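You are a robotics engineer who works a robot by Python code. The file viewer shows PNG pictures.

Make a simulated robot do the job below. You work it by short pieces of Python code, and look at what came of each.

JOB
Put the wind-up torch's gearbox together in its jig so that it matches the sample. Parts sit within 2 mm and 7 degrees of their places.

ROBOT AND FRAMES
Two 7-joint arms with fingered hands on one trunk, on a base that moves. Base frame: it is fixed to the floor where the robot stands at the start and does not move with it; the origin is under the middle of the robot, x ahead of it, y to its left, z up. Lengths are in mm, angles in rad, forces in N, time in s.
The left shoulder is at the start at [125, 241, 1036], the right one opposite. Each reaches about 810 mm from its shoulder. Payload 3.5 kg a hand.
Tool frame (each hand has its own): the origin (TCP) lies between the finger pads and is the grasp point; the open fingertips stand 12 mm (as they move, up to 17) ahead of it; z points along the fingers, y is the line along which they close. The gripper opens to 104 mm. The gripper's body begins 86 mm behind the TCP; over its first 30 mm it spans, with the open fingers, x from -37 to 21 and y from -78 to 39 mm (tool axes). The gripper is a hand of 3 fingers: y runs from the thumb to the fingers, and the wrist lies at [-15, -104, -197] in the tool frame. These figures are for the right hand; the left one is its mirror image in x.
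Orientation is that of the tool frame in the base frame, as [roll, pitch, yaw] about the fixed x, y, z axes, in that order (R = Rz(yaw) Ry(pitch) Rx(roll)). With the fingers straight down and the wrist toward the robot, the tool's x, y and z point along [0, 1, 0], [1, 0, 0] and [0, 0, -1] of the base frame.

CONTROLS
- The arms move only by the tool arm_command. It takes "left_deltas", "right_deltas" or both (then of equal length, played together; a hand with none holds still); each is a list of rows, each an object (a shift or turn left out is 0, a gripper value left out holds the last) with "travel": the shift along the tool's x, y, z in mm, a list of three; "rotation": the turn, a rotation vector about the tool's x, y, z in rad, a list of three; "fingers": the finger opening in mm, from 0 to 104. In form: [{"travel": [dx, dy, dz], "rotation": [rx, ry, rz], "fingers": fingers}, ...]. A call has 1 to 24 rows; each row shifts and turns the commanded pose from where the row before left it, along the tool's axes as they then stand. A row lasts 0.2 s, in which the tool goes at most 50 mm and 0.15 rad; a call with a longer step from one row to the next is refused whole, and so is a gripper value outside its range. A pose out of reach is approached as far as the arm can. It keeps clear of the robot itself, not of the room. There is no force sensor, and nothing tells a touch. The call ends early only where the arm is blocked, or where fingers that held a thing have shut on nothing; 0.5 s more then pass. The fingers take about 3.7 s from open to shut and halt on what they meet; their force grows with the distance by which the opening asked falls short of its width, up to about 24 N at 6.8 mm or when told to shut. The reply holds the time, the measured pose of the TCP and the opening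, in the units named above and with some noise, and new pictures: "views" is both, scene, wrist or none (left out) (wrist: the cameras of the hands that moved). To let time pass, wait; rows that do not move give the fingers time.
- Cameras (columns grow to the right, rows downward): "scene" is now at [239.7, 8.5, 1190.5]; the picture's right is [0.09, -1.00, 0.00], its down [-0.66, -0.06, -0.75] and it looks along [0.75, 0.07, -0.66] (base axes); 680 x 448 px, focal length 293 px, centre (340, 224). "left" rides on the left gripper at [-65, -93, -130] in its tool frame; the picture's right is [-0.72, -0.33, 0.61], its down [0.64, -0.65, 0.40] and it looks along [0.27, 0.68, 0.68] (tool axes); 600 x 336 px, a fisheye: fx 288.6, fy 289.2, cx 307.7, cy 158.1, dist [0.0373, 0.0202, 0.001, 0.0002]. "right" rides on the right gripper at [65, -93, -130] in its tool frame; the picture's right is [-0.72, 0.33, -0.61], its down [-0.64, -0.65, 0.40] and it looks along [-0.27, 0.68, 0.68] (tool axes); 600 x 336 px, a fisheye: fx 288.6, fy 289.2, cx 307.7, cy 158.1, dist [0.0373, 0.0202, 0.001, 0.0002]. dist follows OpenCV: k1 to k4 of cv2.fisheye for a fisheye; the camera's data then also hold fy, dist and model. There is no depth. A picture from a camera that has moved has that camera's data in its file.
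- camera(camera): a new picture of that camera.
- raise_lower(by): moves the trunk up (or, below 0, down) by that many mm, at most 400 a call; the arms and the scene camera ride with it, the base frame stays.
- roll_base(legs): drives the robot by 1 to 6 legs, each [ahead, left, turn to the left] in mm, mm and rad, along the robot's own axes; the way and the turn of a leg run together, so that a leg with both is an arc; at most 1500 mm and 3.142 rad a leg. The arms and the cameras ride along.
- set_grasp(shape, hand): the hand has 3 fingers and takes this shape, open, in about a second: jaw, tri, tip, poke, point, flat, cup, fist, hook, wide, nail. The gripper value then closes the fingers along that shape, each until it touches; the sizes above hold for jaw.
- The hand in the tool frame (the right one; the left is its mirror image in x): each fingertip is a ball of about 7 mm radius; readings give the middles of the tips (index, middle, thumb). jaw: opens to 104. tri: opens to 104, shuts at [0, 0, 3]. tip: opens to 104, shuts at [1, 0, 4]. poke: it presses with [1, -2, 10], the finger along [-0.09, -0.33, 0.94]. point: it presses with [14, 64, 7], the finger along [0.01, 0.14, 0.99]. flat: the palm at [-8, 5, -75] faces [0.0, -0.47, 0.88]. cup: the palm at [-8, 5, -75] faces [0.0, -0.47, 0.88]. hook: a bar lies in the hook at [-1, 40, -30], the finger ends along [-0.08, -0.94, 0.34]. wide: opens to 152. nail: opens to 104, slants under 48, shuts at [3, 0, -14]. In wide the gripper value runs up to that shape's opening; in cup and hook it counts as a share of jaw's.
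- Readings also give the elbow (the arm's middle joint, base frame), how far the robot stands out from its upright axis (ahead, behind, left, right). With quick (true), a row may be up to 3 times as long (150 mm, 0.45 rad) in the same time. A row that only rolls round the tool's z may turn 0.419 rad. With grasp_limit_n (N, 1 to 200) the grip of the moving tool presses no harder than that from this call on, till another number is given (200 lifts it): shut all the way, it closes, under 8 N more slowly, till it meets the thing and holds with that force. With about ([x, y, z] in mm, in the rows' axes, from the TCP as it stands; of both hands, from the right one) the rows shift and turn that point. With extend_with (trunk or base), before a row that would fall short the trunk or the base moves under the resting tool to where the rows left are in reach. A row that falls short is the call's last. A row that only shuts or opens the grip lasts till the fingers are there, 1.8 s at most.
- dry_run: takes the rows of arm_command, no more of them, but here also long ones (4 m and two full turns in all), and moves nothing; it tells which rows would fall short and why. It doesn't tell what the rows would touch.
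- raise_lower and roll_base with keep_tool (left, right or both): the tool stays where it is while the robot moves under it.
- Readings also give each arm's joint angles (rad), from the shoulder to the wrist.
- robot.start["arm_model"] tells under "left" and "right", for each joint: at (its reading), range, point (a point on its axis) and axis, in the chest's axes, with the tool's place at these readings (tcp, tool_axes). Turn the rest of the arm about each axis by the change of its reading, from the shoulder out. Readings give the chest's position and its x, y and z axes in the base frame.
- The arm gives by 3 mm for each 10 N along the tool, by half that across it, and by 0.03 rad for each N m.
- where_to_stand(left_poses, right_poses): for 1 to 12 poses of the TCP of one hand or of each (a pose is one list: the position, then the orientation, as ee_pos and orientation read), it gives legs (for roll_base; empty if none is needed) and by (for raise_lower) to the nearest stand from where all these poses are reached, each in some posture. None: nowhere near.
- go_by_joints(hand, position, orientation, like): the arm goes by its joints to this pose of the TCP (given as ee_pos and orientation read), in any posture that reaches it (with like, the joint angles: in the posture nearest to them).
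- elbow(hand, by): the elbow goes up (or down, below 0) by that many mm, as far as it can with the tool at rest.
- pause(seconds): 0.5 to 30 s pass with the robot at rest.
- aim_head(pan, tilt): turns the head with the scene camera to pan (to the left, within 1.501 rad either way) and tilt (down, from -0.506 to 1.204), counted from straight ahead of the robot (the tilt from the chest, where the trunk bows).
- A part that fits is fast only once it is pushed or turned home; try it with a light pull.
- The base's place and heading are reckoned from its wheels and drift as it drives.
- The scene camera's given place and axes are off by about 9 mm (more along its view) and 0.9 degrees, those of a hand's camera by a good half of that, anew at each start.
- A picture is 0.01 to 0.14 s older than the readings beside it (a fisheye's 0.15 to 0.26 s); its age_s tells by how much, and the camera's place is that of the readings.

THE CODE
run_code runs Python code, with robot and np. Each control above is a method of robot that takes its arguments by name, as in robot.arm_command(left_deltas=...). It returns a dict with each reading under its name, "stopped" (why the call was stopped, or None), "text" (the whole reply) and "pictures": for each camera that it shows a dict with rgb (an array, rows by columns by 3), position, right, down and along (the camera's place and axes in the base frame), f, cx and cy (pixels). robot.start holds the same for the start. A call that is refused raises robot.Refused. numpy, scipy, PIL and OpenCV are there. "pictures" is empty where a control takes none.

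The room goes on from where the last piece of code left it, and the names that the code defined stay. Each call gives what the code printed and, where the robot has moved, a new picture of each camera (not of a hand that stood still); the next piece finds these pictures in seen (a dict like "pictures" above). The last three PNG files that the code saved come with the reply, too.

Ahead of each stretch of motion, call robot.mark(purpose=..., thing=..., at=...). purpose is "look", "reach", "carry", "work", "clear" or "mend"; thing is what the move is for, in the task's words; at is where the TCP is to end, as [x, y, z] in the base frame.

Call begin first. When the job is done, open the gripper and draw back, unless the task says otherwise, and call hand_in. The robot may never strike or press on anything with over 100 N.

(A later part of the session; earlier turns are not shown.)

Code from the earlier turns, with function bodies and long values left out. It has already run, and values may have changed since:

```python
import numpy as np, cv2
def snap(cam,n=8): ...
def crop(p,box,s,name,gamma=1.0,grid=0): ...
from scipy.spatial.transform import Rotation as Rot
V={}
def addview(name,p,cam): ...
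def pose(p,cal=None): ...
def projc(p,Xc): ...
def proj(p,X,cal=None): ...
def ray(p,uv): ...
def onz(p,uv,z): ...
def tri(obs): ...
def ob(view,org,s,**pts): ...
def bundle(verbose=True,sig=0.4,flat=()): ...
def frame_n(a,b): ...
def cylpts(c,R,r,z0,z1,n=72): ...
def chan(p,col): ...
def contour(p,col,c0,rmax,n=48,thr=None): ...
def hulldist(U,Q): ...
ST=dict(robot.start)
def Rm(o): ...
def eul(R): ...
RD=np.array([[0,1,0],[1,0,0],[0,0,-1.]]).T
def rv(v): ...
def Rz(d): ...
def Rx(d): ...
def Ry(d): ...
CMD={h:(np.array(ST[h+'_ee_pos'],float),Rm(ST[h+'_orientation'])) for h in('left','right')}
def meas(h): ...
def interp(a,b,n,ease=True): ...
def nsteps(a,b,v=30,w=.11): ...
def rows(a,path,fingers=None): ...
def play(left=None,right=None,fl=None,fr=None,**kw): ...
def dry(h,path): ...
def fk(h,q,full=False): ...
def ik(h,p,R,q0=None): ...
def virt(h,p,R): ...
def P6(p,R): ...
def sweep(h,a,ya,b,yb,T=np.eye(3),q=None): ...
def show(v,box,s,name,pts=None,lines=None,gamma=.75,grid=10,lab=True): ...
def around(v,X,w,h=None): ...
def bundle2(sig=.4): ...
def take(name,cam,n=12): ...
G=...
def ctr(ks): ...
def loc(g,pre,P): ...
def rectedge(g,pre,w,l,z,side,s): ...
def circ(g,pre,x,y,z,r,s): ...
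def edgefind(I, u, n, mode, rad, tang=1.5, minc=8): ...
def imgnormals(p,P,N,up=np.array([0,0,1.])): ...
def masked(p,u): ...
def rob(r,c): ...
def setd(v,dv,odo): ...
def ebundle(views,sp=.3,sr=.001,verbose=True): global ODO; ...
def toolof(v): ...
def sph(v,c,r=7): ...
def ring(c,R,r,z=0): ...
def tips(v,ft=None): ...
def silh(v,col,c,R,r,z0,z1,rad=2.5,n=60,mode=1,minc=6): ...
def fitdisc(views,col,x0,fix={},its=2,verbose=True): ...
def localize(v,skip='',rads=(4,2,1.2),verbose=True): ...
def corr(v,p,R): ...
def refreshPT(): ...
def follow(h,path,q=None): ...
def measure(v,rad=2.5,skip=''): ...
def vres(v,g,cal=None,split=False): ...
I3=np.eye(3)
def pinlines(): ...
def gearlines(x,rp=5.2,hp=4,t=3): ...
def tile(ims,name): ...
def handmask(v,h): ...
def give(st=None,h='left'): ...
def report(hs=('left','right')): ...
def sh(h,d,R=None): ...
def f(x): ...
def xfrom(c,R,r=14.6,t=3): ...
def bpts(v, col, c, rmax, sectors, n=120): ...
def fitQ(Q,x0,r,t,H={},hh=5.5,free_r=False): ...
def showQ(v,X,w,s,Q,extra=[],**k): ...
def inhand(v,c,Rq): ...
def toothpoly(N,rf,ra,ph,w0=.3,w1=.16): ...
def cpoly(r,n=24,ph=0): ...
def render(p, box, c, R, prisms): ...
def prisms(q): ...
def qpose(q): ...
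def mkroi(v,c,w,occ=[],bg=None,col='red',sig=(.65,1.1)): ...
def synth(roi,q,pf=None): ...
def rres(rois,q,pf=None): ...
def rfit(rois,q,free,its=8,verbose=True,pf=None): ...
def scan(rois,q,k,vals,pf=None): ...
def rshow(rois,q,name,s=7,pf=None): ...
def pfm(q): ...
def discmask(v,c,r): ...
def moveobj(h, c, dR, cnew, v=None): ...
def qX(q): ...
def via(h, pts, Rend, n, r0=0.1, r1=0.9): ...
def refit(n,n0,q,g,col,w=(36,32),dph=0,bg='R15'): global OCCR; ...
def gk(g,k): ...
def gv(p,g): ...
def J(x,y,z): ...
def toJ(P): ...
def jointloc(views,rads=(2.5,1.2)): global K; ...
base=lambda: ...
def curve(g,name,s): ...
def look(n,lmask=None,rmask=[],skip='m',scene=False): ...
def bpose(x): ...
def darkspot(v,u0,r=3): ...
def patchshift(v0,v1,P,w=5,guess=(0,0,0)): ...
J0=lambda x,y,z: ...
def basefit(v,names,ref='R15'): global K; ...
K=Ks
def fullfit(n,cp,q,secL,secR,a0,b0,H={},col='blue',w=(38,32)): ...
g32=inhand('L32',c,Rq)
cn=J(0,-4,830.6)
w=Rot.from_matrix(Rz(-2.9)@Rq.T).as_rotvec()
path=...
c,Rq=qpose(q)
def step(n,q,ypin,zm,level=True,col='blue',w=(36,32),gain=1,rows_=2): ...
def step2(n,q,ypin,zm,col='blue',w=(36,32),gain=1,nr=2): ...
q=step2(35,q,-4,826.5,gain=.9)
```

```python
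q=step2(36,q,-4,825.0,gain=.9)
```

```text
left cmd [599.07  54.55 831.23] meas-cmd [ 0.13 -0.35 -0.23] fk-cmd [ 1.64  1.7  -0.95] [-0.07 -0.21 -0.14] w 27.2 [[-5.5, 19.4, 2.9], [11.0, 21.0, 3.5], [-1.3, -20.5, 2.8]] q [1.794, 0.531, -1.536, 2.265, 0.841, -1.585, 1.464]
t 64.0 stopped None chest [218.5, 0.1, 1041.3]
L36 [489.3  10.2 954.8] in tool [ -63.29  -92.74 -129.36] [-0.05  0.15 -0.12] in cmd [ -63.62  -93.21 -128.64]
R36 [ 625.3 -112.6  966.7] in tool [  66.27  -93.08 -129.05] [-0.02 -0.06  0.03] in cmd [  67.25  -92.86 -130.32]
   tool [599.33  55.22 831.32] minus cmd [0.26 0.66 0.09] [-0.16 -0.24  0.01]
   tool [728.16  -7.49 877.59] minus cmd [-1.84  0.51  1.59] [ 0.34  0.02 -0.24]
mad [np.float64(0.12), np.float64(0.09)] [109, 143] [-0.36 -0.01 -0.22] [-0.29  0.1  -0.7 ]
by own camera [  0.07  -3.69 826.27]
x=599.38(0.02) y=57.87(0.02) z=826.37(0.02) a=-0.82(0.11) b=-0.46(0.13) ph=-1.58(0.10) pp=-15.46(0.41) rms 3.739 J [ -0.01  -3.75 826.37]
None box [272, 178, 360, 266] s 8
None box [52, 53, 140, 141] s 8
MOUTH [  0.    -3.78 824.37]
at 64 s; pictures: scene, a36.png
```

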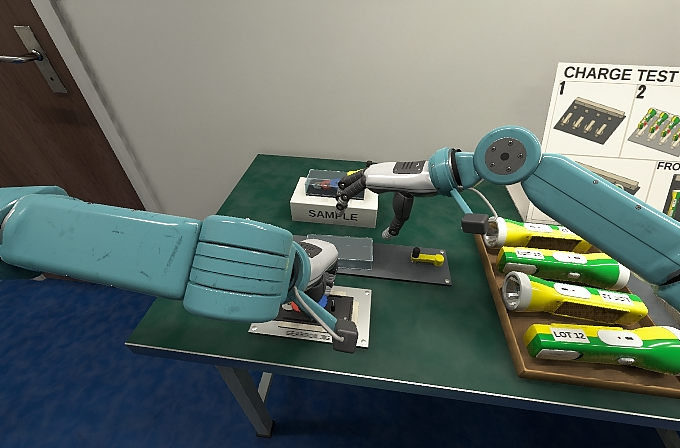

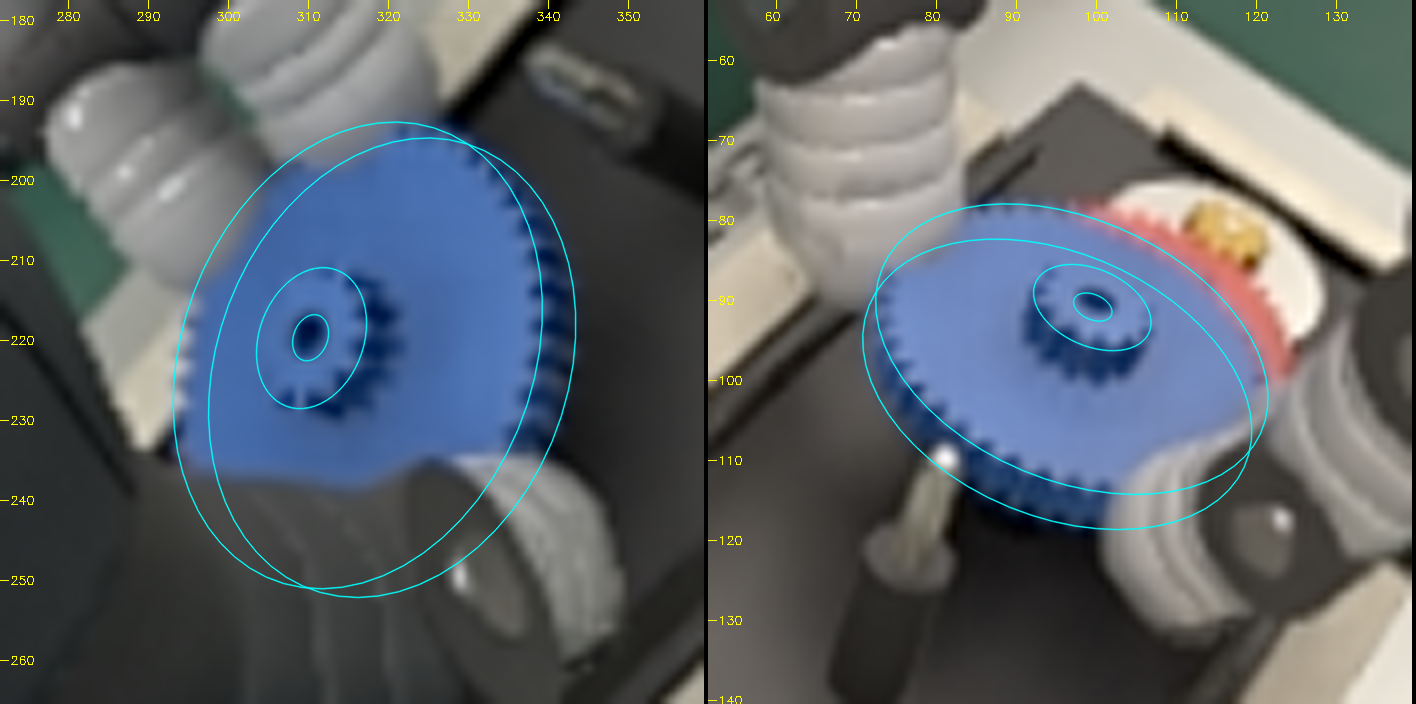

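```python
path=[sh('left',[0,-.15,-z]) for z in(1.6,3.2,4.6,4.6,4.6,4.6)]
r=play(left=path,fl=[None,None,None,None,39,None])
look(37); cn=J(0,-4,820.1)
tile([show(v,around(v,cn,ww),s,None,lines=gearlines(np.r_[cn,0,0,17.5,4,0],t=4)) for v,ww,s in(('L37',55,7),('R37',48,8))],'a37.png')
```

```text
left cmd [599.07  54.4  826.63] meas-cmd [0.53 2.   0.97] fk-cmd [2.22 1.7  0.29] [-0.1  -0.35 -0.14] w 38.4 [[-6.3, 26.1, 3.2], [11.2, 26.1, 4.1], [0.0, -27.2, 3.3]] q [1.787, 0.531, -1.543, 2.264, 0.827, -1.581, 1.466]
t 66.3 stopped None chest [218.5, 0.1, 1041.3]
L37 [488.3   9.6 950.8] in tool [ -66.36  -93.48 -128.9 ] [-0.04  0.07 -0.01] in cmd [ -64.26  -94.06 -129.29]
R37 [ 625.2 -112.6  966.7] in tool [  66.36  -93.11 -129.06] [-0.02 -0.06  0.04] in cmd [  67.35  -92.89 -130.33]
   tool [599.42  55.18 826.8 ] minus cmd [0.36 0.78 0.17] [-0.13 -0.28  0.02]
   tool [728.13  -7.49 877.62] minus cmd [-1.87  0.51  1.62] [ 0.34 -0.   -0.24]
mad [np.float64(0.12), np.float64(0.12)] [105, 135] [ 0.64  0.49 -0.86] [-0.24  0.11 -0.69]
None box [264, 167, 374, 277] s 7
None box [45, 56, 141, 152] s 8
at 66 s; pictures: scene, left, a37.png
```

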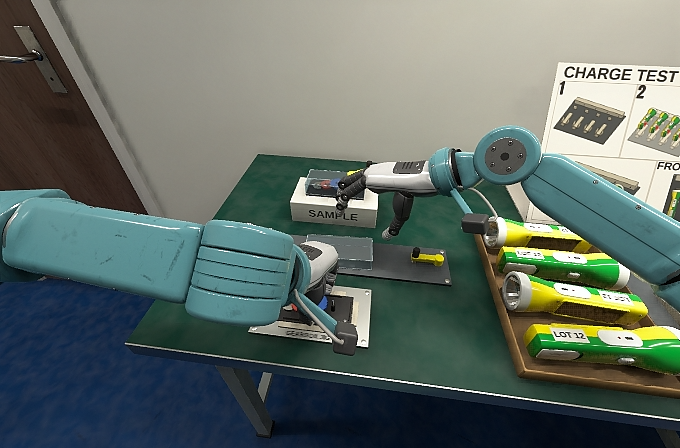

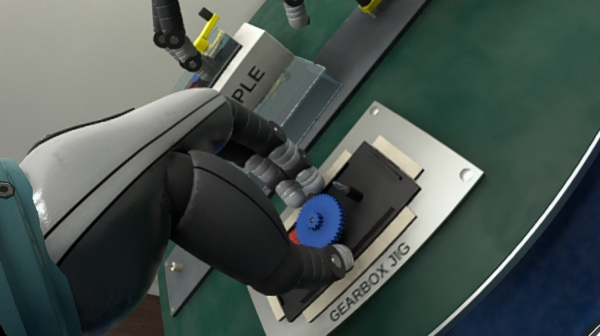

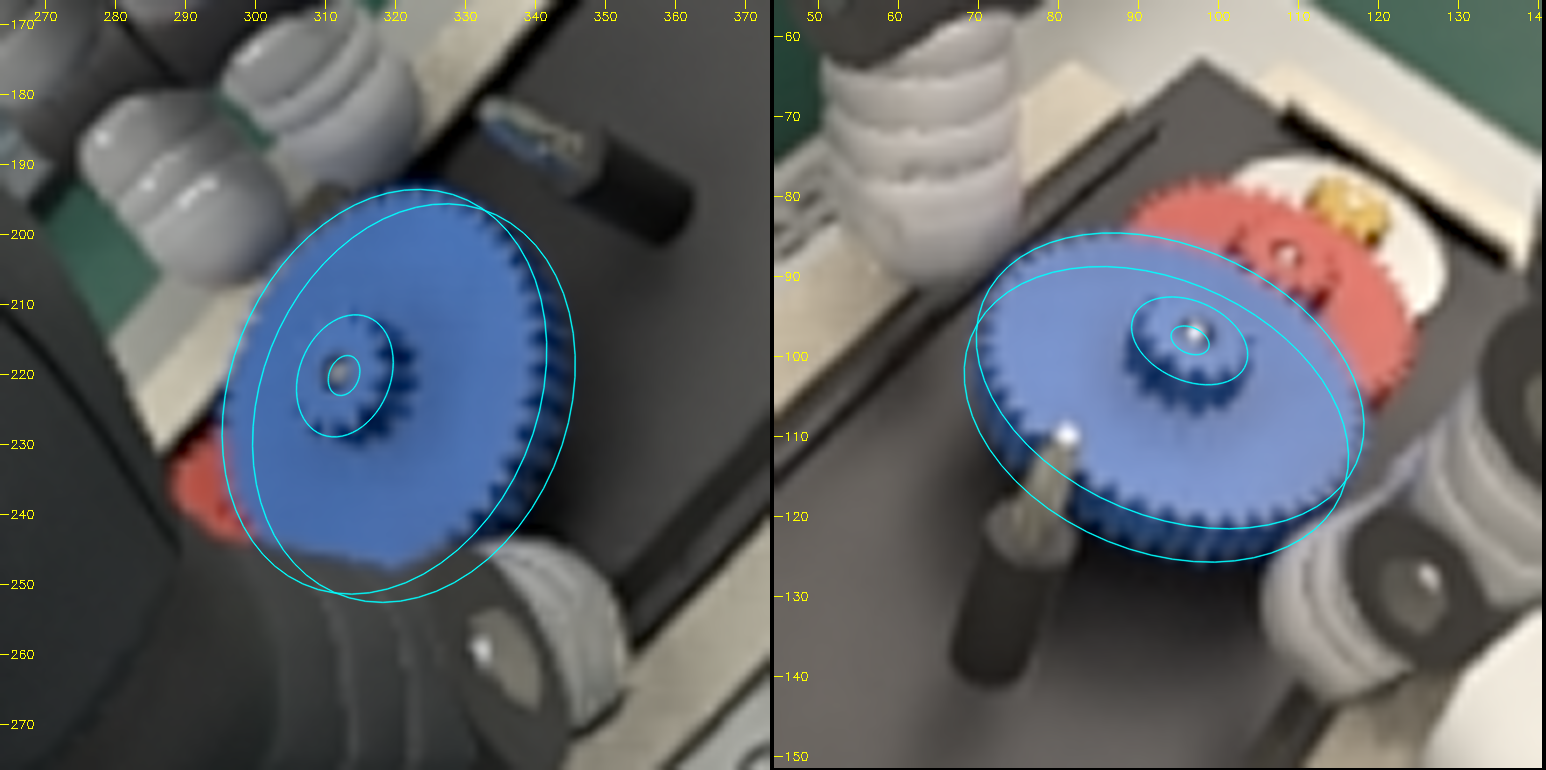

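```python
basefit('R37',['P3base','ribNR','ribR1','ribR2','cNR','cFR','cNL'],ref='R5')
OL=[[(280,238),(298,242),(318,244),(328,241),(340,241),(352,250),(352,270),(280,270)],[(275,175),(326,175),(324,191),(312,196),(305,205),(295,210),(275,210)]]
OR=[[(45,55),(78,55),(78,85),(68,94),(45,94)],[(103,145),(104,125),(116,116),(124,108),(140,100),(140,145)],[(78,106),(85,107),(84,140),(66,140)]]
rois=[mkroi('L37',cn,36,OL,col='blue'),mkroi('R37',cn,32,OR,col='blue',bg='R15')]
q.update(x=cn[0],y=cn[1],z=cn[2],a=0,b=0); q=rfit(rois,q,list('xyzab')); q,_=scan(rois,q,'ph',np.arange(0,8.5,.8)); q,_=scan(rois,q,'pp',np.arange(0,30,3.)); QB=rfit(rois,q,list('xyzab')+['ph','pp'])
def prisms(q):
    t=q['t']; P=[(toothpoly(int(q['N']),q['rf'],q['ra'],np.radians(q['ph'])),-t/2,t/2,2)]
    if q.get('Np'): P+=[(toothpoly(int(q['Np']),q['pf'],q['pa'],np.radians(q['pp'])),t/2,t/2+q['hp'],2),(cpoly(q['rh']),None,t/2+q['hp'],3)]
    else: P+=[(cpoly(q['rs']),t/2,t/2+q['hp']-1.5,1),(cpoly(q['rs']-.35),t/2+q['hp']-1.5,t/2+q['hp']-.7,1),(cpoly(q['rh']),t/2+q['hp']-.7,t/2+q['hp'],3)]
    return P
cw=np.array([718.8,166.3,816.2]); qw=dict(x=cw[0],y=cw[1],z=cw[2],a=0,b=0,N=52,rf=20.3,ra=21.6,ph=0,t=4,pp=0,hp=19,rs=3.6,rh=2.8)
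rois=[mkroi('L14',cw,44,col=None),mkroi('L15',cw,44,col=None),mkroi('R37',cw+[0,0,3],24,[cpoly(13)+[241,84]],col=None)]
qw=rfit(rois,qw,list('xyz'))
for N in(50,52,54): print(N,scan(rois,{**qw,'N':N},'ph',np.arange(0,10,1.)*36/N)[1].round(2))
qw,_=scan(rois,qw,'ph',np.arange(0,6.9,.7)); qw=rfit(rois,qw,list('xyzab')+['ph','ra','rf','hp','rs','rh'])
rshow(rois,qw,'a38.png',5)
```

```text
P3base [0.57 0.3 ] 0.09
ribNR [0.45 0.29] 0.24
ribR1 [0.58 0.37] 0.19
ribR2 [0.48 0.59] 0.28
cNR [0.48 0.33] 0.09
cFR [0.5  0.27] 0.08
cNL [0.6  0.44] 0.06
K [ 0.55  0.34 -0.03] 0.11388991222792383
x=599.42(0.02) y=57.87(0.02) z=820.42(0.03) a=-0.13(0.11) b=0.71(0.11) rms 3.971 J [  0.08  -3.8  820.42]
x=599.52(0.02) y=57.81(0.02) z=820.44(0.02) a=-0.24(0.09) b=0.34(0.10) ph=5.44(0.09) pp=12.93(0.42) rms 3.779 J [  0.18  -3.87 820.44]
x=719.01(0.03) y=166.46(0.01) z=816.24(0.04) rms 7.021 J [114.74 109.97 816.24]
50 [6.96 7.08 7.18 7.27 7.28 7.24 7.14 7.04 6.95 6.92]
52 [7.02 7.4  7.66 7.73 7.6  7.26 6.81 6.4  6.26 6.58]
54 [7.11 7.17 7.19 7.15 7.07 6.97 6.94 6.92 6.93 7.  ]
x=719.00(0.02) y=166.31(0.01) z=816.35(0.03) a=0.23(0.05) b=-0.16(0.05) ph=5.35(0.03) ra=21.57(0.01) rf=20.25(0.01) hp=17.42(0.06) rs=4.10(0.02) rh=3.09(0.04) rms 5.583 J [114.73 109.83 816.35]
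at 66 s; pictures: a38.png
```

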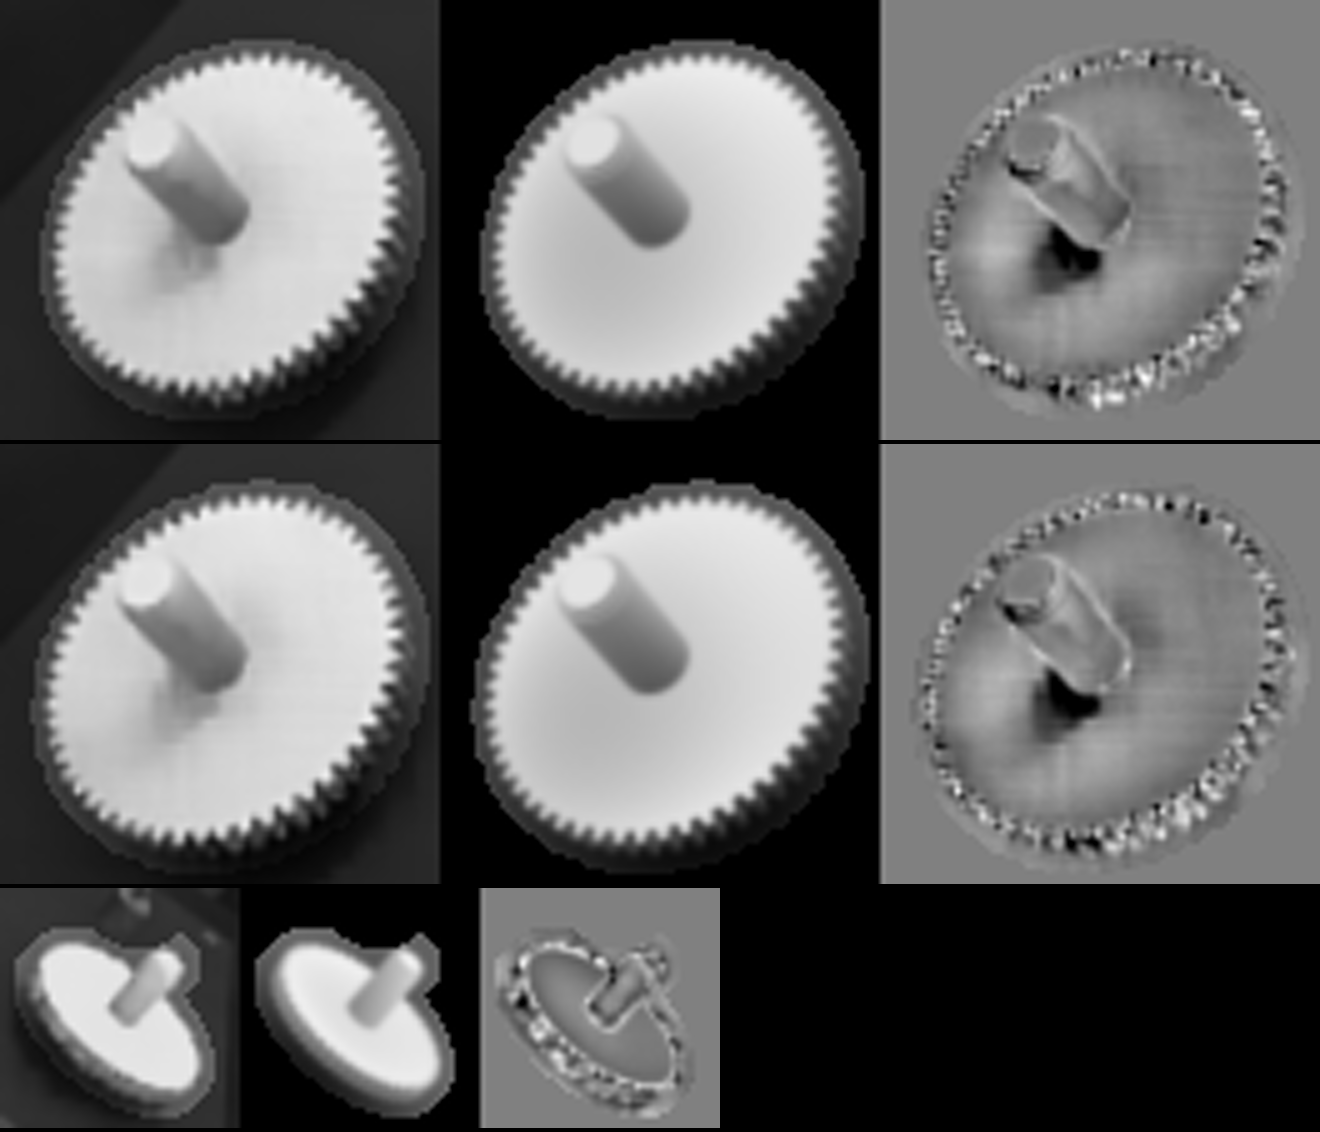

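```python
Rg=Rz(-12)@RD; cw=qpose(qw)[0]; pg=cw-Rg@[2.4,-.2,5.3]
tgt=corr('L14',pg+[0,0,4],Rg); p0=CMD['left'][0]
robot.mark(purpose='clear',thing='blue gear',at=[float(x) for x in p0+[0,0,25]])
path=via('left',[p0+[1,0,24],[655,105,868],[710,156,862],tgt[0]+[0,0,14],tgt[0]],tgt[1],12,.2,.8)
print(np.array([p for p,R in path]).round())
robot.mark(purpose='reach',thing='white gear',at=[float(x) for x in pg])
r=play(left=path+[tgt]*2,fl=[None,None]+[52]*12)
look(38)
tile([show(v,around(v,cw,w),s,None,lines=gearlines(qX(qw),t=4,rp=4,hp=17.4)+[sph(v,c) for c in tips('L38')]) for v,w,s in(('L38',60,6),('R38',40,9))],'a38.png'); print(inhand('L38',cw,I3)[0],tips('L38')-cw)
```

```text
[[599.  54. 836.]
 [600.  54. 849.]
 [604.  58. 856.]
 [619.  71. 863.]
 [641.  92. 867.]
 [661. 110. 868.]
 [680. 129. 867.]
 [698. 146. 865.]
 [711. 157. 862.]
 [719. 164. 846.]
 [720. 164. 833.]
 [720. 164. 825.]]
left cmd [719.7  164.48 824.89] meas-cmd [1.6  0.62 0.81] fk-cmd [ 3.28  1.63 -0.2 ] [ 0.08 -0.13 -0.38] w 50.6 [[-6.0, 32.9, 4.3], [10.7, 32.1, 4.2], [0.2, -34.1, 2.3]] q [1.758, 0.798, -1.475, 1.888, 0.981, -1.199, 0.955]
t 69.1 stopped None chest [218.5, 0.1, 1041.4]
L38 [616.7 123.  954.7] in tool [ -63.76  -91.79 -129.86] [-0.17  0.04 -0.08] in cmd [ -62.57  -91.09 -130.27]
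R38 [ 625.3 -112.6  966.8] in tool [  66.39  -93.02 -129.02] [-0.03 -0.05  0.03] in cmd [  67.25  -92.83 -130.41]
   tool [721.25 165.37 825.24] minus cmd [1.55 0.89 0.35] [ 0.12 -0.07 -0.27]
   tool [728.11  -7.53 878.11] minus cmd [-1.89  0.47  2.11] [ 0.32 -0.01 -0.2 ]
mad [np.float64(0.11), np.float64(0.08)] [137, 173] [-1.21 -0.43 -1.45] [-0.28  0.02 -0.28]
None box [264, 164, 384, 284] s 6
None box [196, 72, 276, 152] s 9
[ 0.42 -2.46  8.87] [[ 33.1  -13.92   4.82]
 [ 35.93   2.56   4.92]
 [-30.98   6.63   6.35]]
at 69 s; pictures: scene, left, a38.png
```

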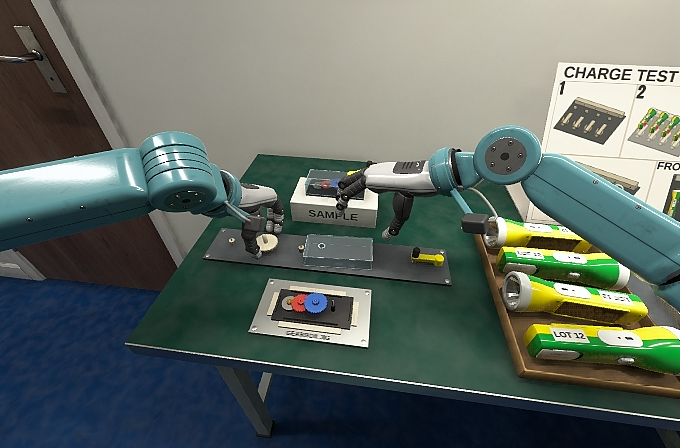

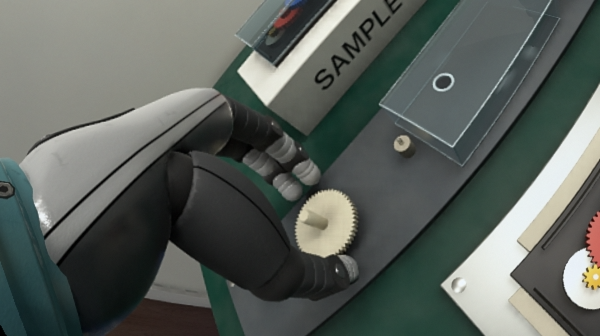

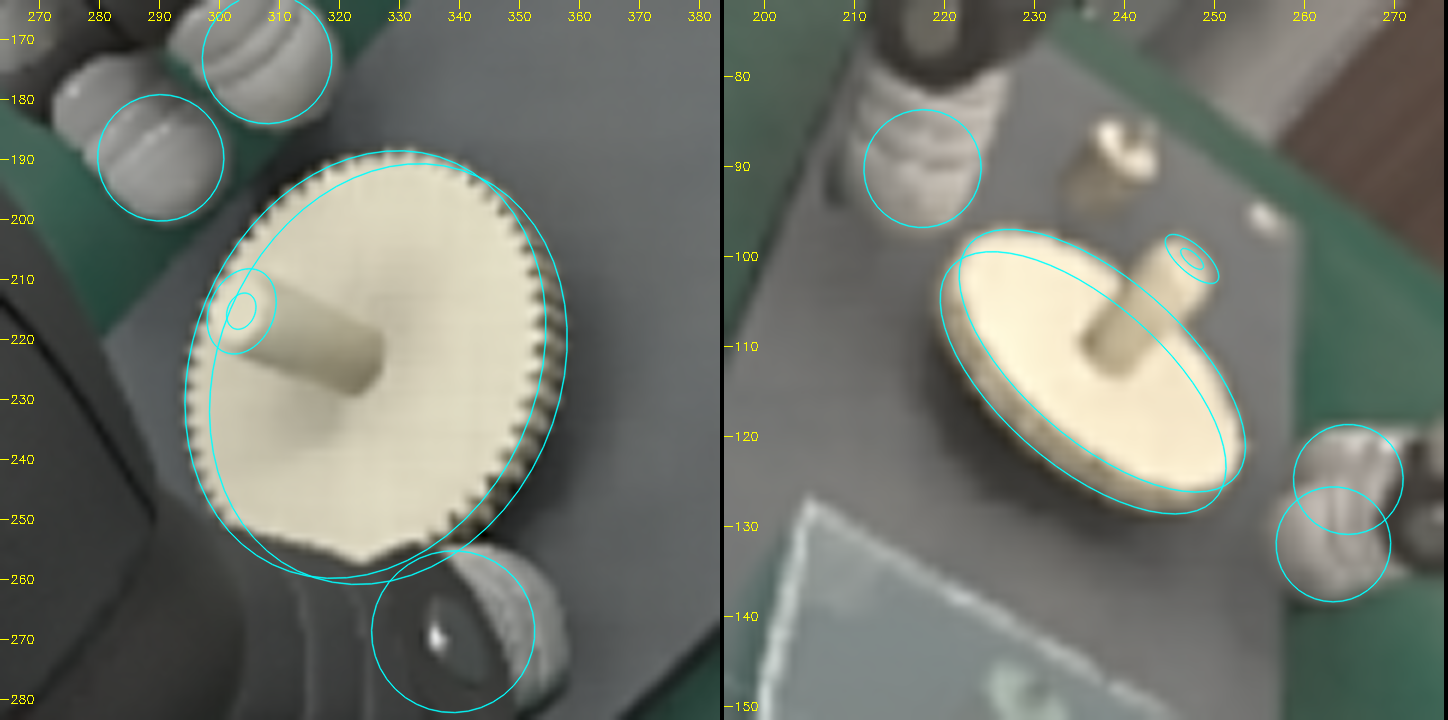

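```python
t,R=toolof('L38'); d=R@(inhand('L38',cw,I3)[0]-[2.4,-.3,5.2]); tgt=sh('left',d)
r=play(left=interp(CMD['left'],tgt,2)+[tgt]*5,fl=[None,None,None,0,None,None,None],grasp_limit_n=5)
look(39)
OCCL=[[(275,235),(293,241),(316,245),(327,241),(338,241),(352,250),(352,270),(275,270)],[(275,170),(327,170),(326,188),(318,193),(306,196),(301,206),(292,213),(275,213)]]
rois=[mkroi('L39',cw,44,OCCL,col=None),mkroi('R39',cw+[0,0,3],24,[cpoly(9)+[221,96],cpoly(10)+[254,127]],col=None)]
q=rfit(rois,qw,list('xyzab')); q,_=scan(rois,q,'ph',q['ph']+np.arange(-3.5,3.5,.7)); q=rfit(rois,q,list('xyzab')+['ph']); c,Rq=qpose(q)
tile([show(v,around(v,cw,w),s,None,lines=gearlines(qX(q),t=4,rp=4,hp=17.4)+[sph(v,c) for c in tips('L39')]) for v,w,s in(('L39',60,6),('R39',40,9))],'a39.png'); print(inhand('L39',c,Rq)[0],(tips('L39')-c)@Rq)
```

```text
left cmd [717.19 163.02 821.2 ] meas-cmd [1.81 0.68 1.6 ] fk-cmd [3.2  1.01 0.6 ] [ 0.04 -0.2  -0.44] w 35.1 [[-6.9, 24.4, 3.7], [10.9, 25.6, 4.0], [0.0, -26.3, 2.9]] q [1.751, 0.798, -1.477, 1.899, 0.969, -1.199, 0.967]
t 71.5 stopped None chest [218.4, -0.0, 1041.4]
L39 [612.6 121.1 949.3] in tool [ -64.65  -93.46 -127.37] [-0.1   0.06 -0.12] in cmd [ -63.33  -92.56 -128.56]
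R39 [ 625.2 -112.6  966.8] in tool [  66.36  -93.11 -129.06] [-0.02 -0.06  0.04] in cmd [  67.35  -92.86 -130.42]
   tool [718.78 163.73 821.21] minus cmd [1.59 0.71 0.01] [ 0.08 -0.13 -0.31]
   tool [728.18  -7.42 877.63] minus cmd [-1.82  0.58  1.63] [ 0.3   0.03 -0.2 ]
mad [np.float64(0.1), np.float64(0.08)] [131, 171] [ 0.27 -0.03 -0.15] [-0.07  0.16 -0.66]
x=718.96(0.05) y=165.78(0.03) z=816.52(0.06) a=-0.17(0.12) b=-0.11(0.16) rms 6.107 J [114.72 109.29 816.52]
x=718.87(0.05) y=166.14(0.03) z=816.40(0.05) a=0.51(0.11) b=0.14(0.13) ph=7.12(0.09) rms 5.649 J [114.61 109.65 816.4 ]
None box [256, 161, 376, 281] s 6
None box [197, 72, 277, 152] s 9
[ 2.37 -0.47  4.8 ] [[ 22.26 -14.43   1.48]
 [ 27.29   2.68   1.05]
 [-25.74   3.3    1.6 ]]
at 72 s; pictures: scene, left, a39.png
```

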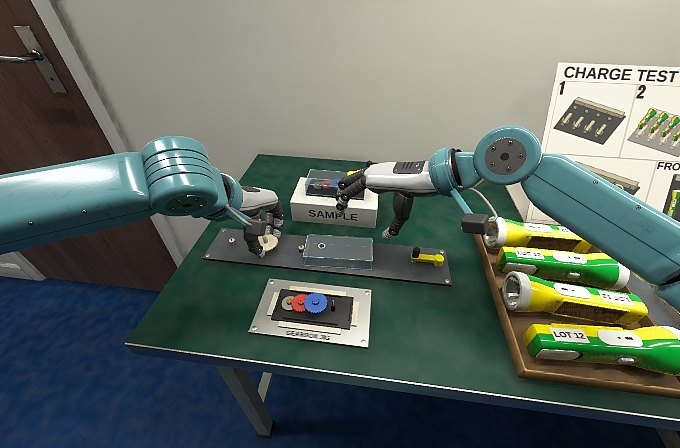

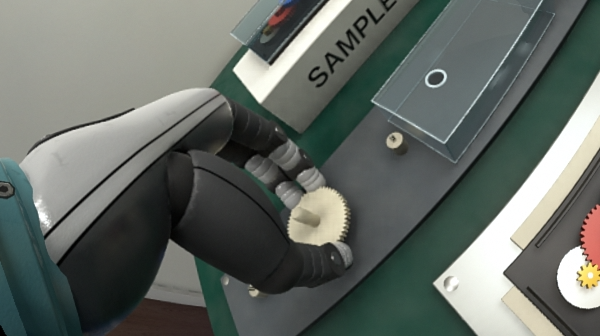

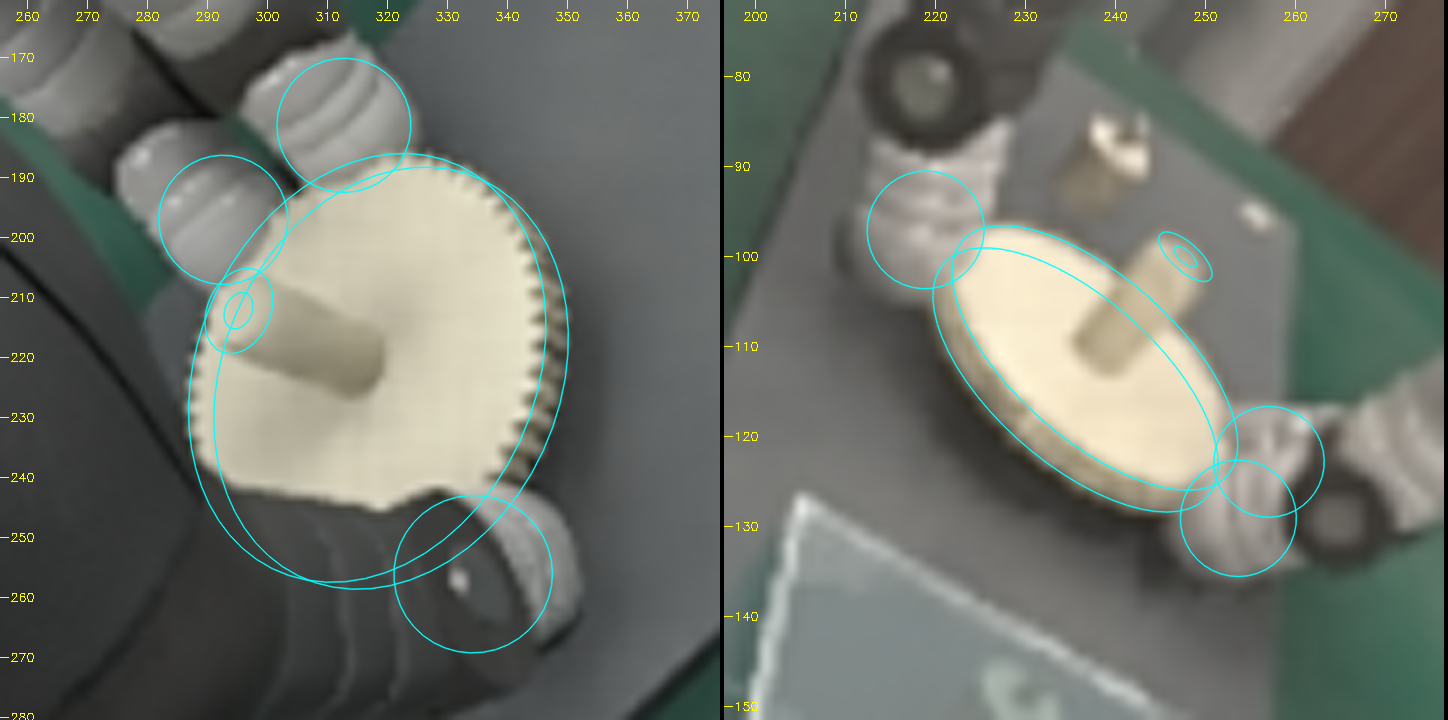

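```python
gin=inhand('L39',c,Rq); t,R=toolof('L39'); Rf=Rz(-2.8)@Rq.T@R; cn=J(0,-29.6,839.3); pf=cn-Rf@gin[0]
tgt=corr('L36',pf,Rf); p0=CMD['left'][0]
lift=[sh('left',[0,0,z]) for z in(2,6,12,20)]
keep=CMD['left']; CMD['left']=lift[-1]
path=via('left',[p0+[-5,-1,35],[645,128,864],[610,70,864],tgt[0]+[2,6,14],tgt[0]],tgt[1],11); CMD['left']=keep
print(np.array([p for p,R in path]).round())
robot.mark(purpose='carry',thing='white gear',at=[float(x) for x in pf-[0,0,14]])
r=play(left=lift+path+[tgt]*3)
look(40)
t,R=toolof('L40'); cp=t+R@gin[0]; print(toJ(cp)); q.update(x=cp[0],y=cp[1],z=cp[2],a=0,b=0,ph=q['ph']-2.8)
tile([show(v,around(v,cp,w),s,None,lines=gearlines(qX(q),t=4,rp=4,hp=17.4)+pinlines()) for v,w,s in(('L40',50,8),('R40',50,8))],'a40.png')
```

```text
[[715. 163. 851.]
 [708. 161. 858.]
 [691. 155. 861.]
 [667. 143. 863.]
 [644. 127. 864.]
 [628. 107. 864.]
 [616.  84. 864.]
 [607.  61. 864.]
 [601.  41. 860.]
 [599.  32. 853.]
 [598.  29. 844.]]
left cmd [597.72  29.09 844.04] meas-cmd [ 0.18 -0.09  1.26] fk-cmd [1.62 0.24 0.4 ] [ 0.25 -0.08 -0.09] w 35.0 [[-6.9, 24.4, 3.7], [10.9, 25.6, 4.0], [0.0, -26.3, 2.9]] q [1.81, 0.468, -1.494, 2.208, 0.908, -1.564, 1.447]
t 75.2 stopped None chest [218.2, 0.1, 1041.8]
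L40 [491.6  -8.4 972.7] in tool [ -64.67  -91.71 -127.81] [-0.14 -0.14 -0.09] in cmd [ -65.07  -91.44 -128.94]
R40 [ 625.3 -112.6  966.7] in tool [  66.27  -93.12 -128.95] [-0.01 -0.06  0.03] in cmd [  67.25  -92.86 -130.32]
   tool [597.77  28.59 844.12] minus cmd [ 0.05 -0.49  0.09] [0.27 0.09 0.08]
   tool [728.1   -7.5  877.73] minus cmd [-1.9   0.5   1.73] [ 0.33 -0.04 -0.24]
mad [np.float64(0.14), np.float64(0.12)] [89, 126] [-1.17 -0.36 -0.17] [-0.43  0.12 -0.64]
[ -0.2  -30.73 839.31]
None box [266, 171, 366, 271] s 8
None box [32, 53, 132, 153] s 8
at 75 s; pictures: scene, left, a40.png
```

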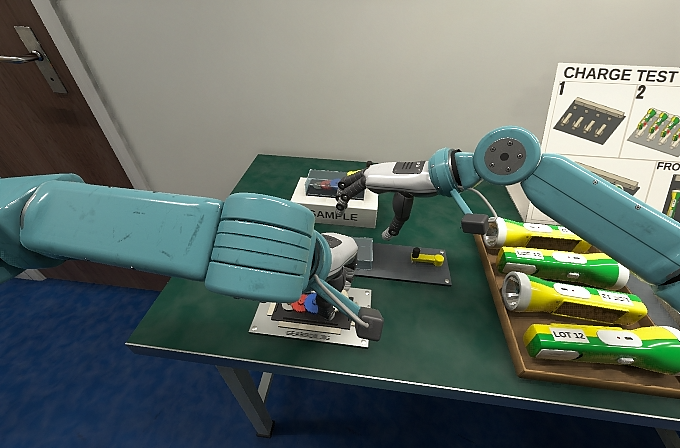

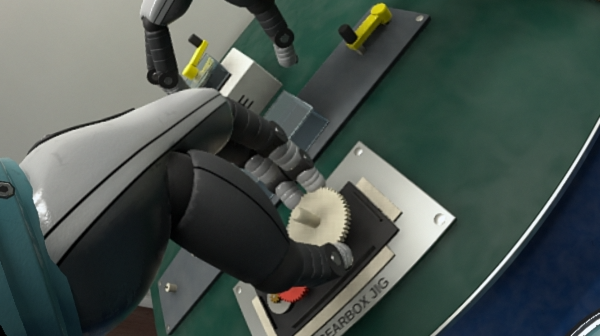

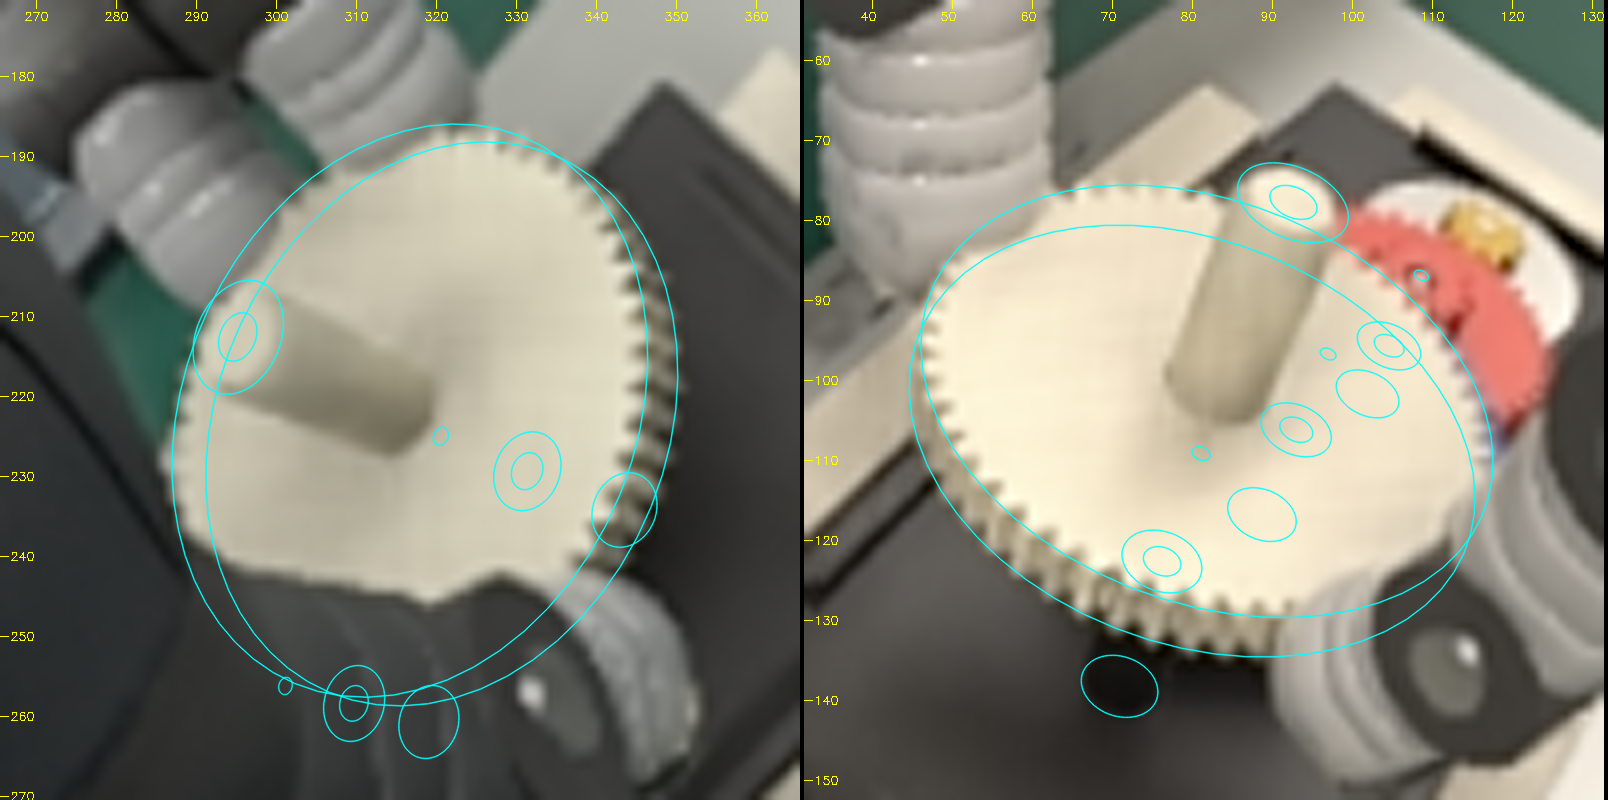

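```python
OCCR=[[(25,50),(65,50),(64,80),(56,86),(47,93),(25,93)],[(87,155),(88,130),(98,122),(110,115),(114,105),(135,100),(135,155)]]
rois=[mkroi('L40',cp,44,OCCL,col=None),mkroi('R40',cp,42,OCCR,col=None,bg='R39')]
q=rfit(rois,q,list('xyzab')); q,_=scan(rois,q,'ph',q['ph']+np.arange(-3.5,3.5,.7)); q=rfit(rois,q,list('xyzab')+['ph']); c,Rq=qpose(q); print('mouth',toJ(c-2*Rq[:,2]))
rshow(rois,q,'a40.png',5)
basefit('R40',['ribNR','ribR1','ribR2','cNR','cFR','cNL'],ref='R5')
# the tall boss, fitted in stills from before the base slid
Ks=K.copy();K=np.zeros(3)
def pfb(q): return [(cpoly(q['rs']),0,q['hp'],2)]
cb3=J(0,-29.6,G['bz'])
def pinm(v): return [cv2.convexHull(proj(V[v],cylpts(cb3,I3,2,14.5,27)).astype(np.float32))[:,0]]
rb=[mkroi(v,cb3+[0,0,8],20,pinm(v),col=None) for v in('R5','L2c','L10','L11','L16','L5')]
qq=rfit(rb,dict(x=cb3[0],y=cb3[1],z=cb3[2],a=0,b=0,rs=3.2,hp=14.6),list('xyz')+['rs','hp'],pf=pfb); K=Ks
```

```text
x=597.67(0.02) y=31.16(0.02) z=839.27(0.03) a=0.56(0.09) b=0.38(0.10) rms 6.61 J [ -0.49 -30.57 839.27]
x=597.75(0.02) y=31.13(0.02) z=839.27(0.02) a=0.55(0.08) b=0.16(0.10) ph=3.93(0.07) rms 6.553 J [ -0.4  -30.6  839.27]
mouth [ -0.41 -30.58 837.27]
ribNR [0.53 0.2 ] 0.31
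ribR1 [0.6  0.28] 0.29
ribR2 [1.07 0.59] 0.33
cNR [0.55 0.23] 0.07
cFR [0.52 0.18] 0.09
cNL [0.7  0.24] 0.08
K [ 0.61  0.24 -0.04] 0.28578309186334094
x=597.70(0.02) y=31.86(0.03) z=808.19(0.05) rs=3.25(0.02) hp=14.18(0.09) rms 2.657 J [  0.03 -29.51 808.19]
at 75 s; pictures: a40.png
```

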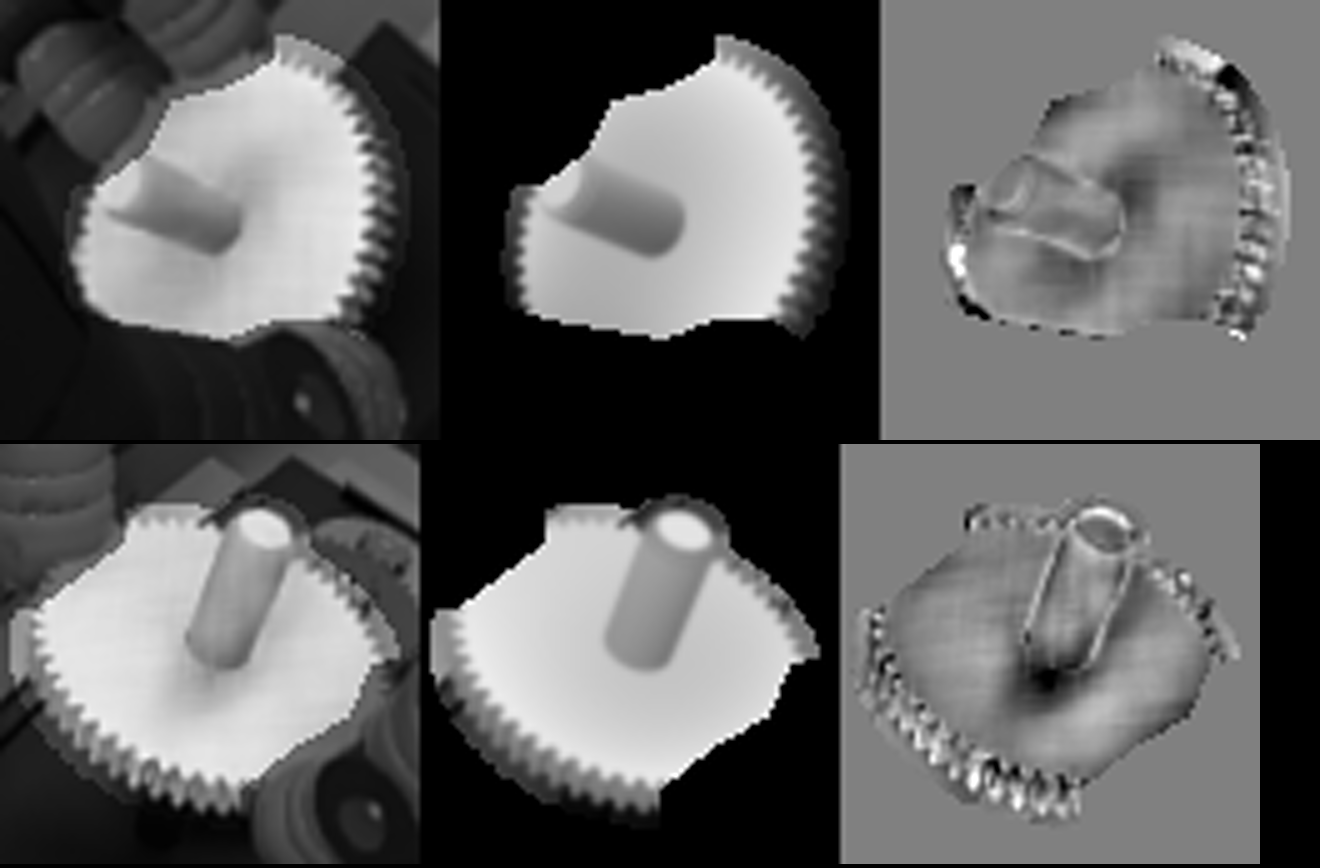

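```python
K=np.array([.57,.26,-.04])
q=step2(41,q,-29.5,834.3,col=None,w=(44,42),gain=.95)
```

```text
left cmd [598.17  30.02 841.07] meas-cmd [-0.37 -0.42 -0.17] fk-cmd [1.91 0.72 0.  ] [ 0.28 -0.05 -0.05] w 35.0 [[-6.9, 24.4, 3.7], [10.9, 25.6, 4.0], [0.0, -26.3, 2.9]] q [1.803, 0.473, -1.499, 2.208, 0.899, -1.559, 1.445]
t 75.9 stopped None chest [218.2, 0.1, 1041.8]
L41 [491.2  -7.8 969.9] in tool [ -64.75  -91.99 -129.42] [-0.13  0.04 -0.02] in cmd [ -65.61  -92.17 -129.11]
R41 [ 625.3 -112.6  966.7] in tool [  66.27  -93.08 -129.05] [-0.02 -0.07  0.04] in cmd [  67.25  -92.86 -130.32]
   tool [598.82  30.28 842.38] minus cmd [0.65 0.27 1.31] [0.27 0.08 0.05]
   tool [728.12  -7.46 877.57] minus cmd [-1.88  0.54  1.57] [ 0.32 -0.01 -0.25]
mad [np.float64(0.14), np.float64(0.11)] [92, 122] [0.24 0.79 0.87] [-0.39  0.19 -0.73]
by own camera [  0.56 -28.78 837.53]
x=598.59(0.02) y=32.78(0.02) z=837.90(0.03) a=0.65(0.09) b=0.12(0.10) ph=3.96(0.07) rms 6.724 J [  0.34 -28.83 837.9 ]
None box [272, 178, 360, 266] s 8
None box [40, 60, 128, 148] s 8
MOUTH [  0.34 -28.81 835.9 ]
at 76 s; pictures: scene, left, a41.png
```

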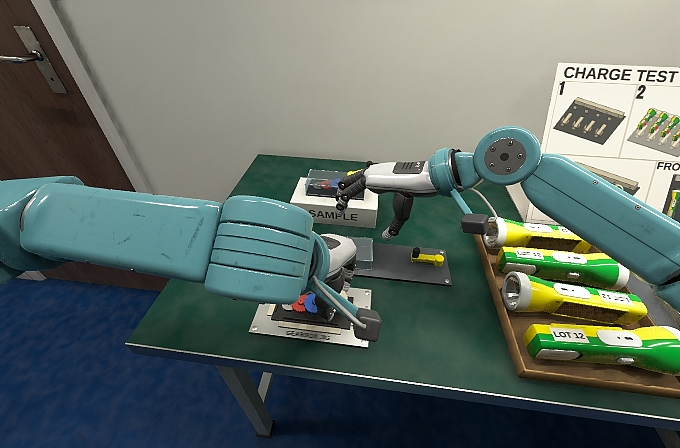

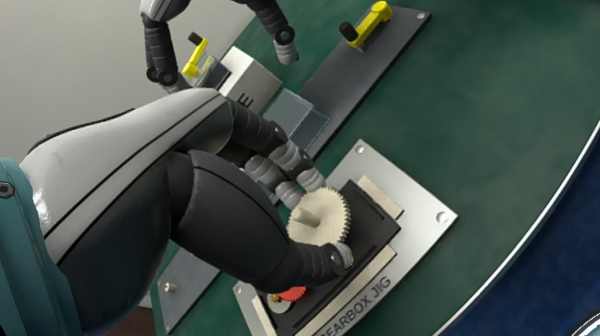

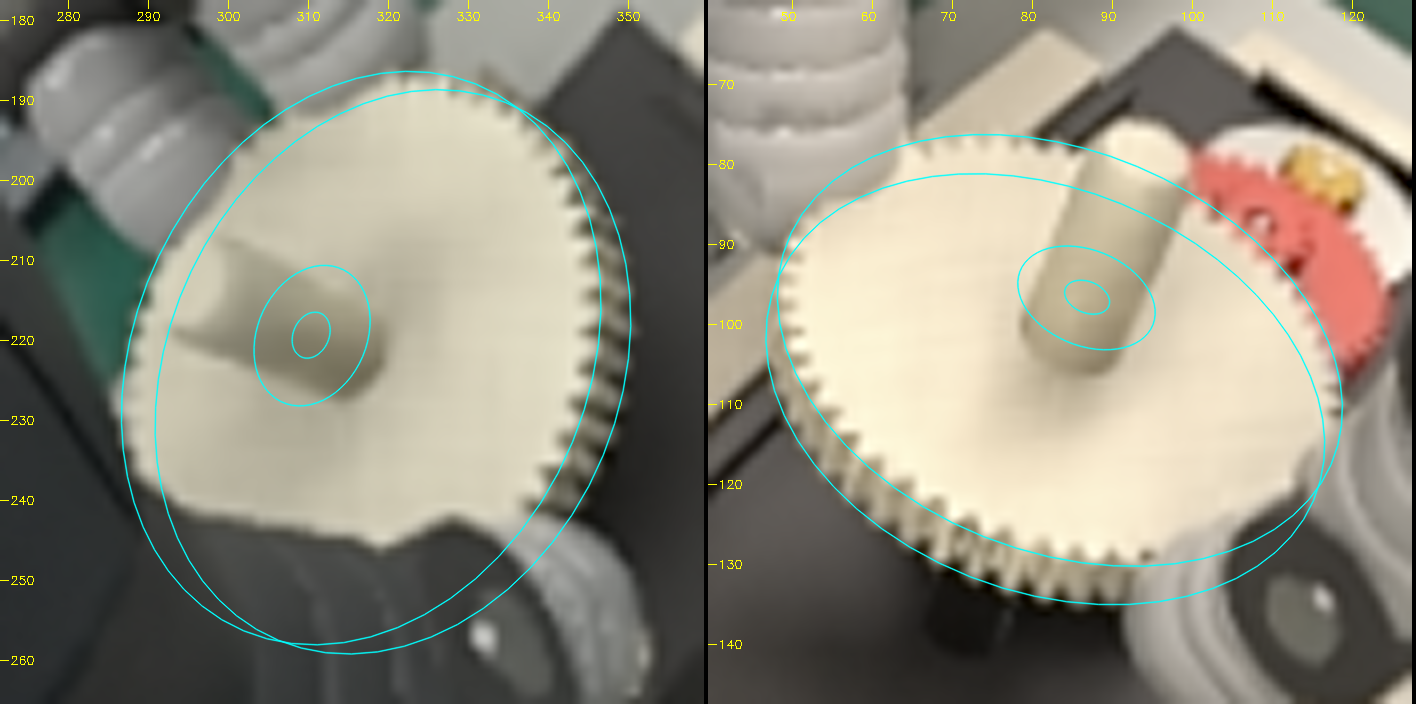

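```python
c,Rq=qpose(q); g=inhand('L41',c,Rq)
r=robot.pause(seconds=.5); ST.update(r); report(['left'])
look(42); q=refit(42,41,q,g,None,(44,42)); c,Rq=qpose(q); print('MOUTH',toJ(c-2*Rq[:,2]))
def step2(n,q,ypin,zm,col='blue',w=(36,32),gain=1,nr=2):
    c,Rq=qpose(q); v='L%d'%(n-1); g=inhand(v,c,Rq); m=c-2*Rq[:,2]; d=J(0,ypin,zm)-m; d[:2]*=gain
    path=[sh('left',d*[1,1,s]) for s in list(np.linspace(0.1,1,nr))+[1,1,1]]
    play(left=path)
    look(n); q=refit(n,n-1,q,g,col,w); c,Rq=qpose(q); print('MOUTH',toJ(c-2*Rq[:,2]))
    return q
```

```text
left cmd [598.17  30.02 841.07] meas-cmd [-0.07 -0.22 -0.27] fk-cmd [ 1.91  0.74 -0.49] [ 0.32 -0.07 -0.13] w 35.0 [[-6.9, 24.4, 3.7], [10.9, 25.6, 4.0], [0.0, -26.3, 2.9]] q [1.801, 0.473, -1.499, 2.208, 0.897, -1.559, 1.443]
t 76.4 stopped None chest [218.2, 0.1, 1041.8]
L42 [491.6  -7.7 969.8] in tool [ -64.82  -91.87 -129.41] [-0.14  0.02 -0.03] in cmd [ -65.41  -91.81 -129.01]
R42 [ 625.3 -112.6  966.7] in tool [  66.27  -93.08 -129.05] [-0.02 -0.06  0.03] in cmd [  67.25  -92.86 -130.32]
   tool [598.65  30.08 841.02] minus cmd [ 0.48  0.06 -0.05] [0.3  0.15 0.04]
   tool [728.13  -7.47 877.56] minus cmd [-1.87  0.53  1.56] [ 0.32 -0.02 -0.25]
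mad [np.float64(0.14), np.float64(0.14)] [89, 126] [-0.18  0.43 -0.27] [-0.37  0.17 -0.76]
by own camera [  0.17 -29.04 836.54]
x=598.77(0.02) y=32.63(0.02) z=835.99(0.03) a=0.69(0.08) b=0.02(0.10) ph=3.78(0.07) rms 6.614 J [  0.53 -28.98 835.99]
None box [272, 178, 360, 266] s 8
None box [38, 61, 126, 149] s 8
MOUTH [  0.53 -28.95 833.99]
at 76 s; pictures: scene, a42.png
```

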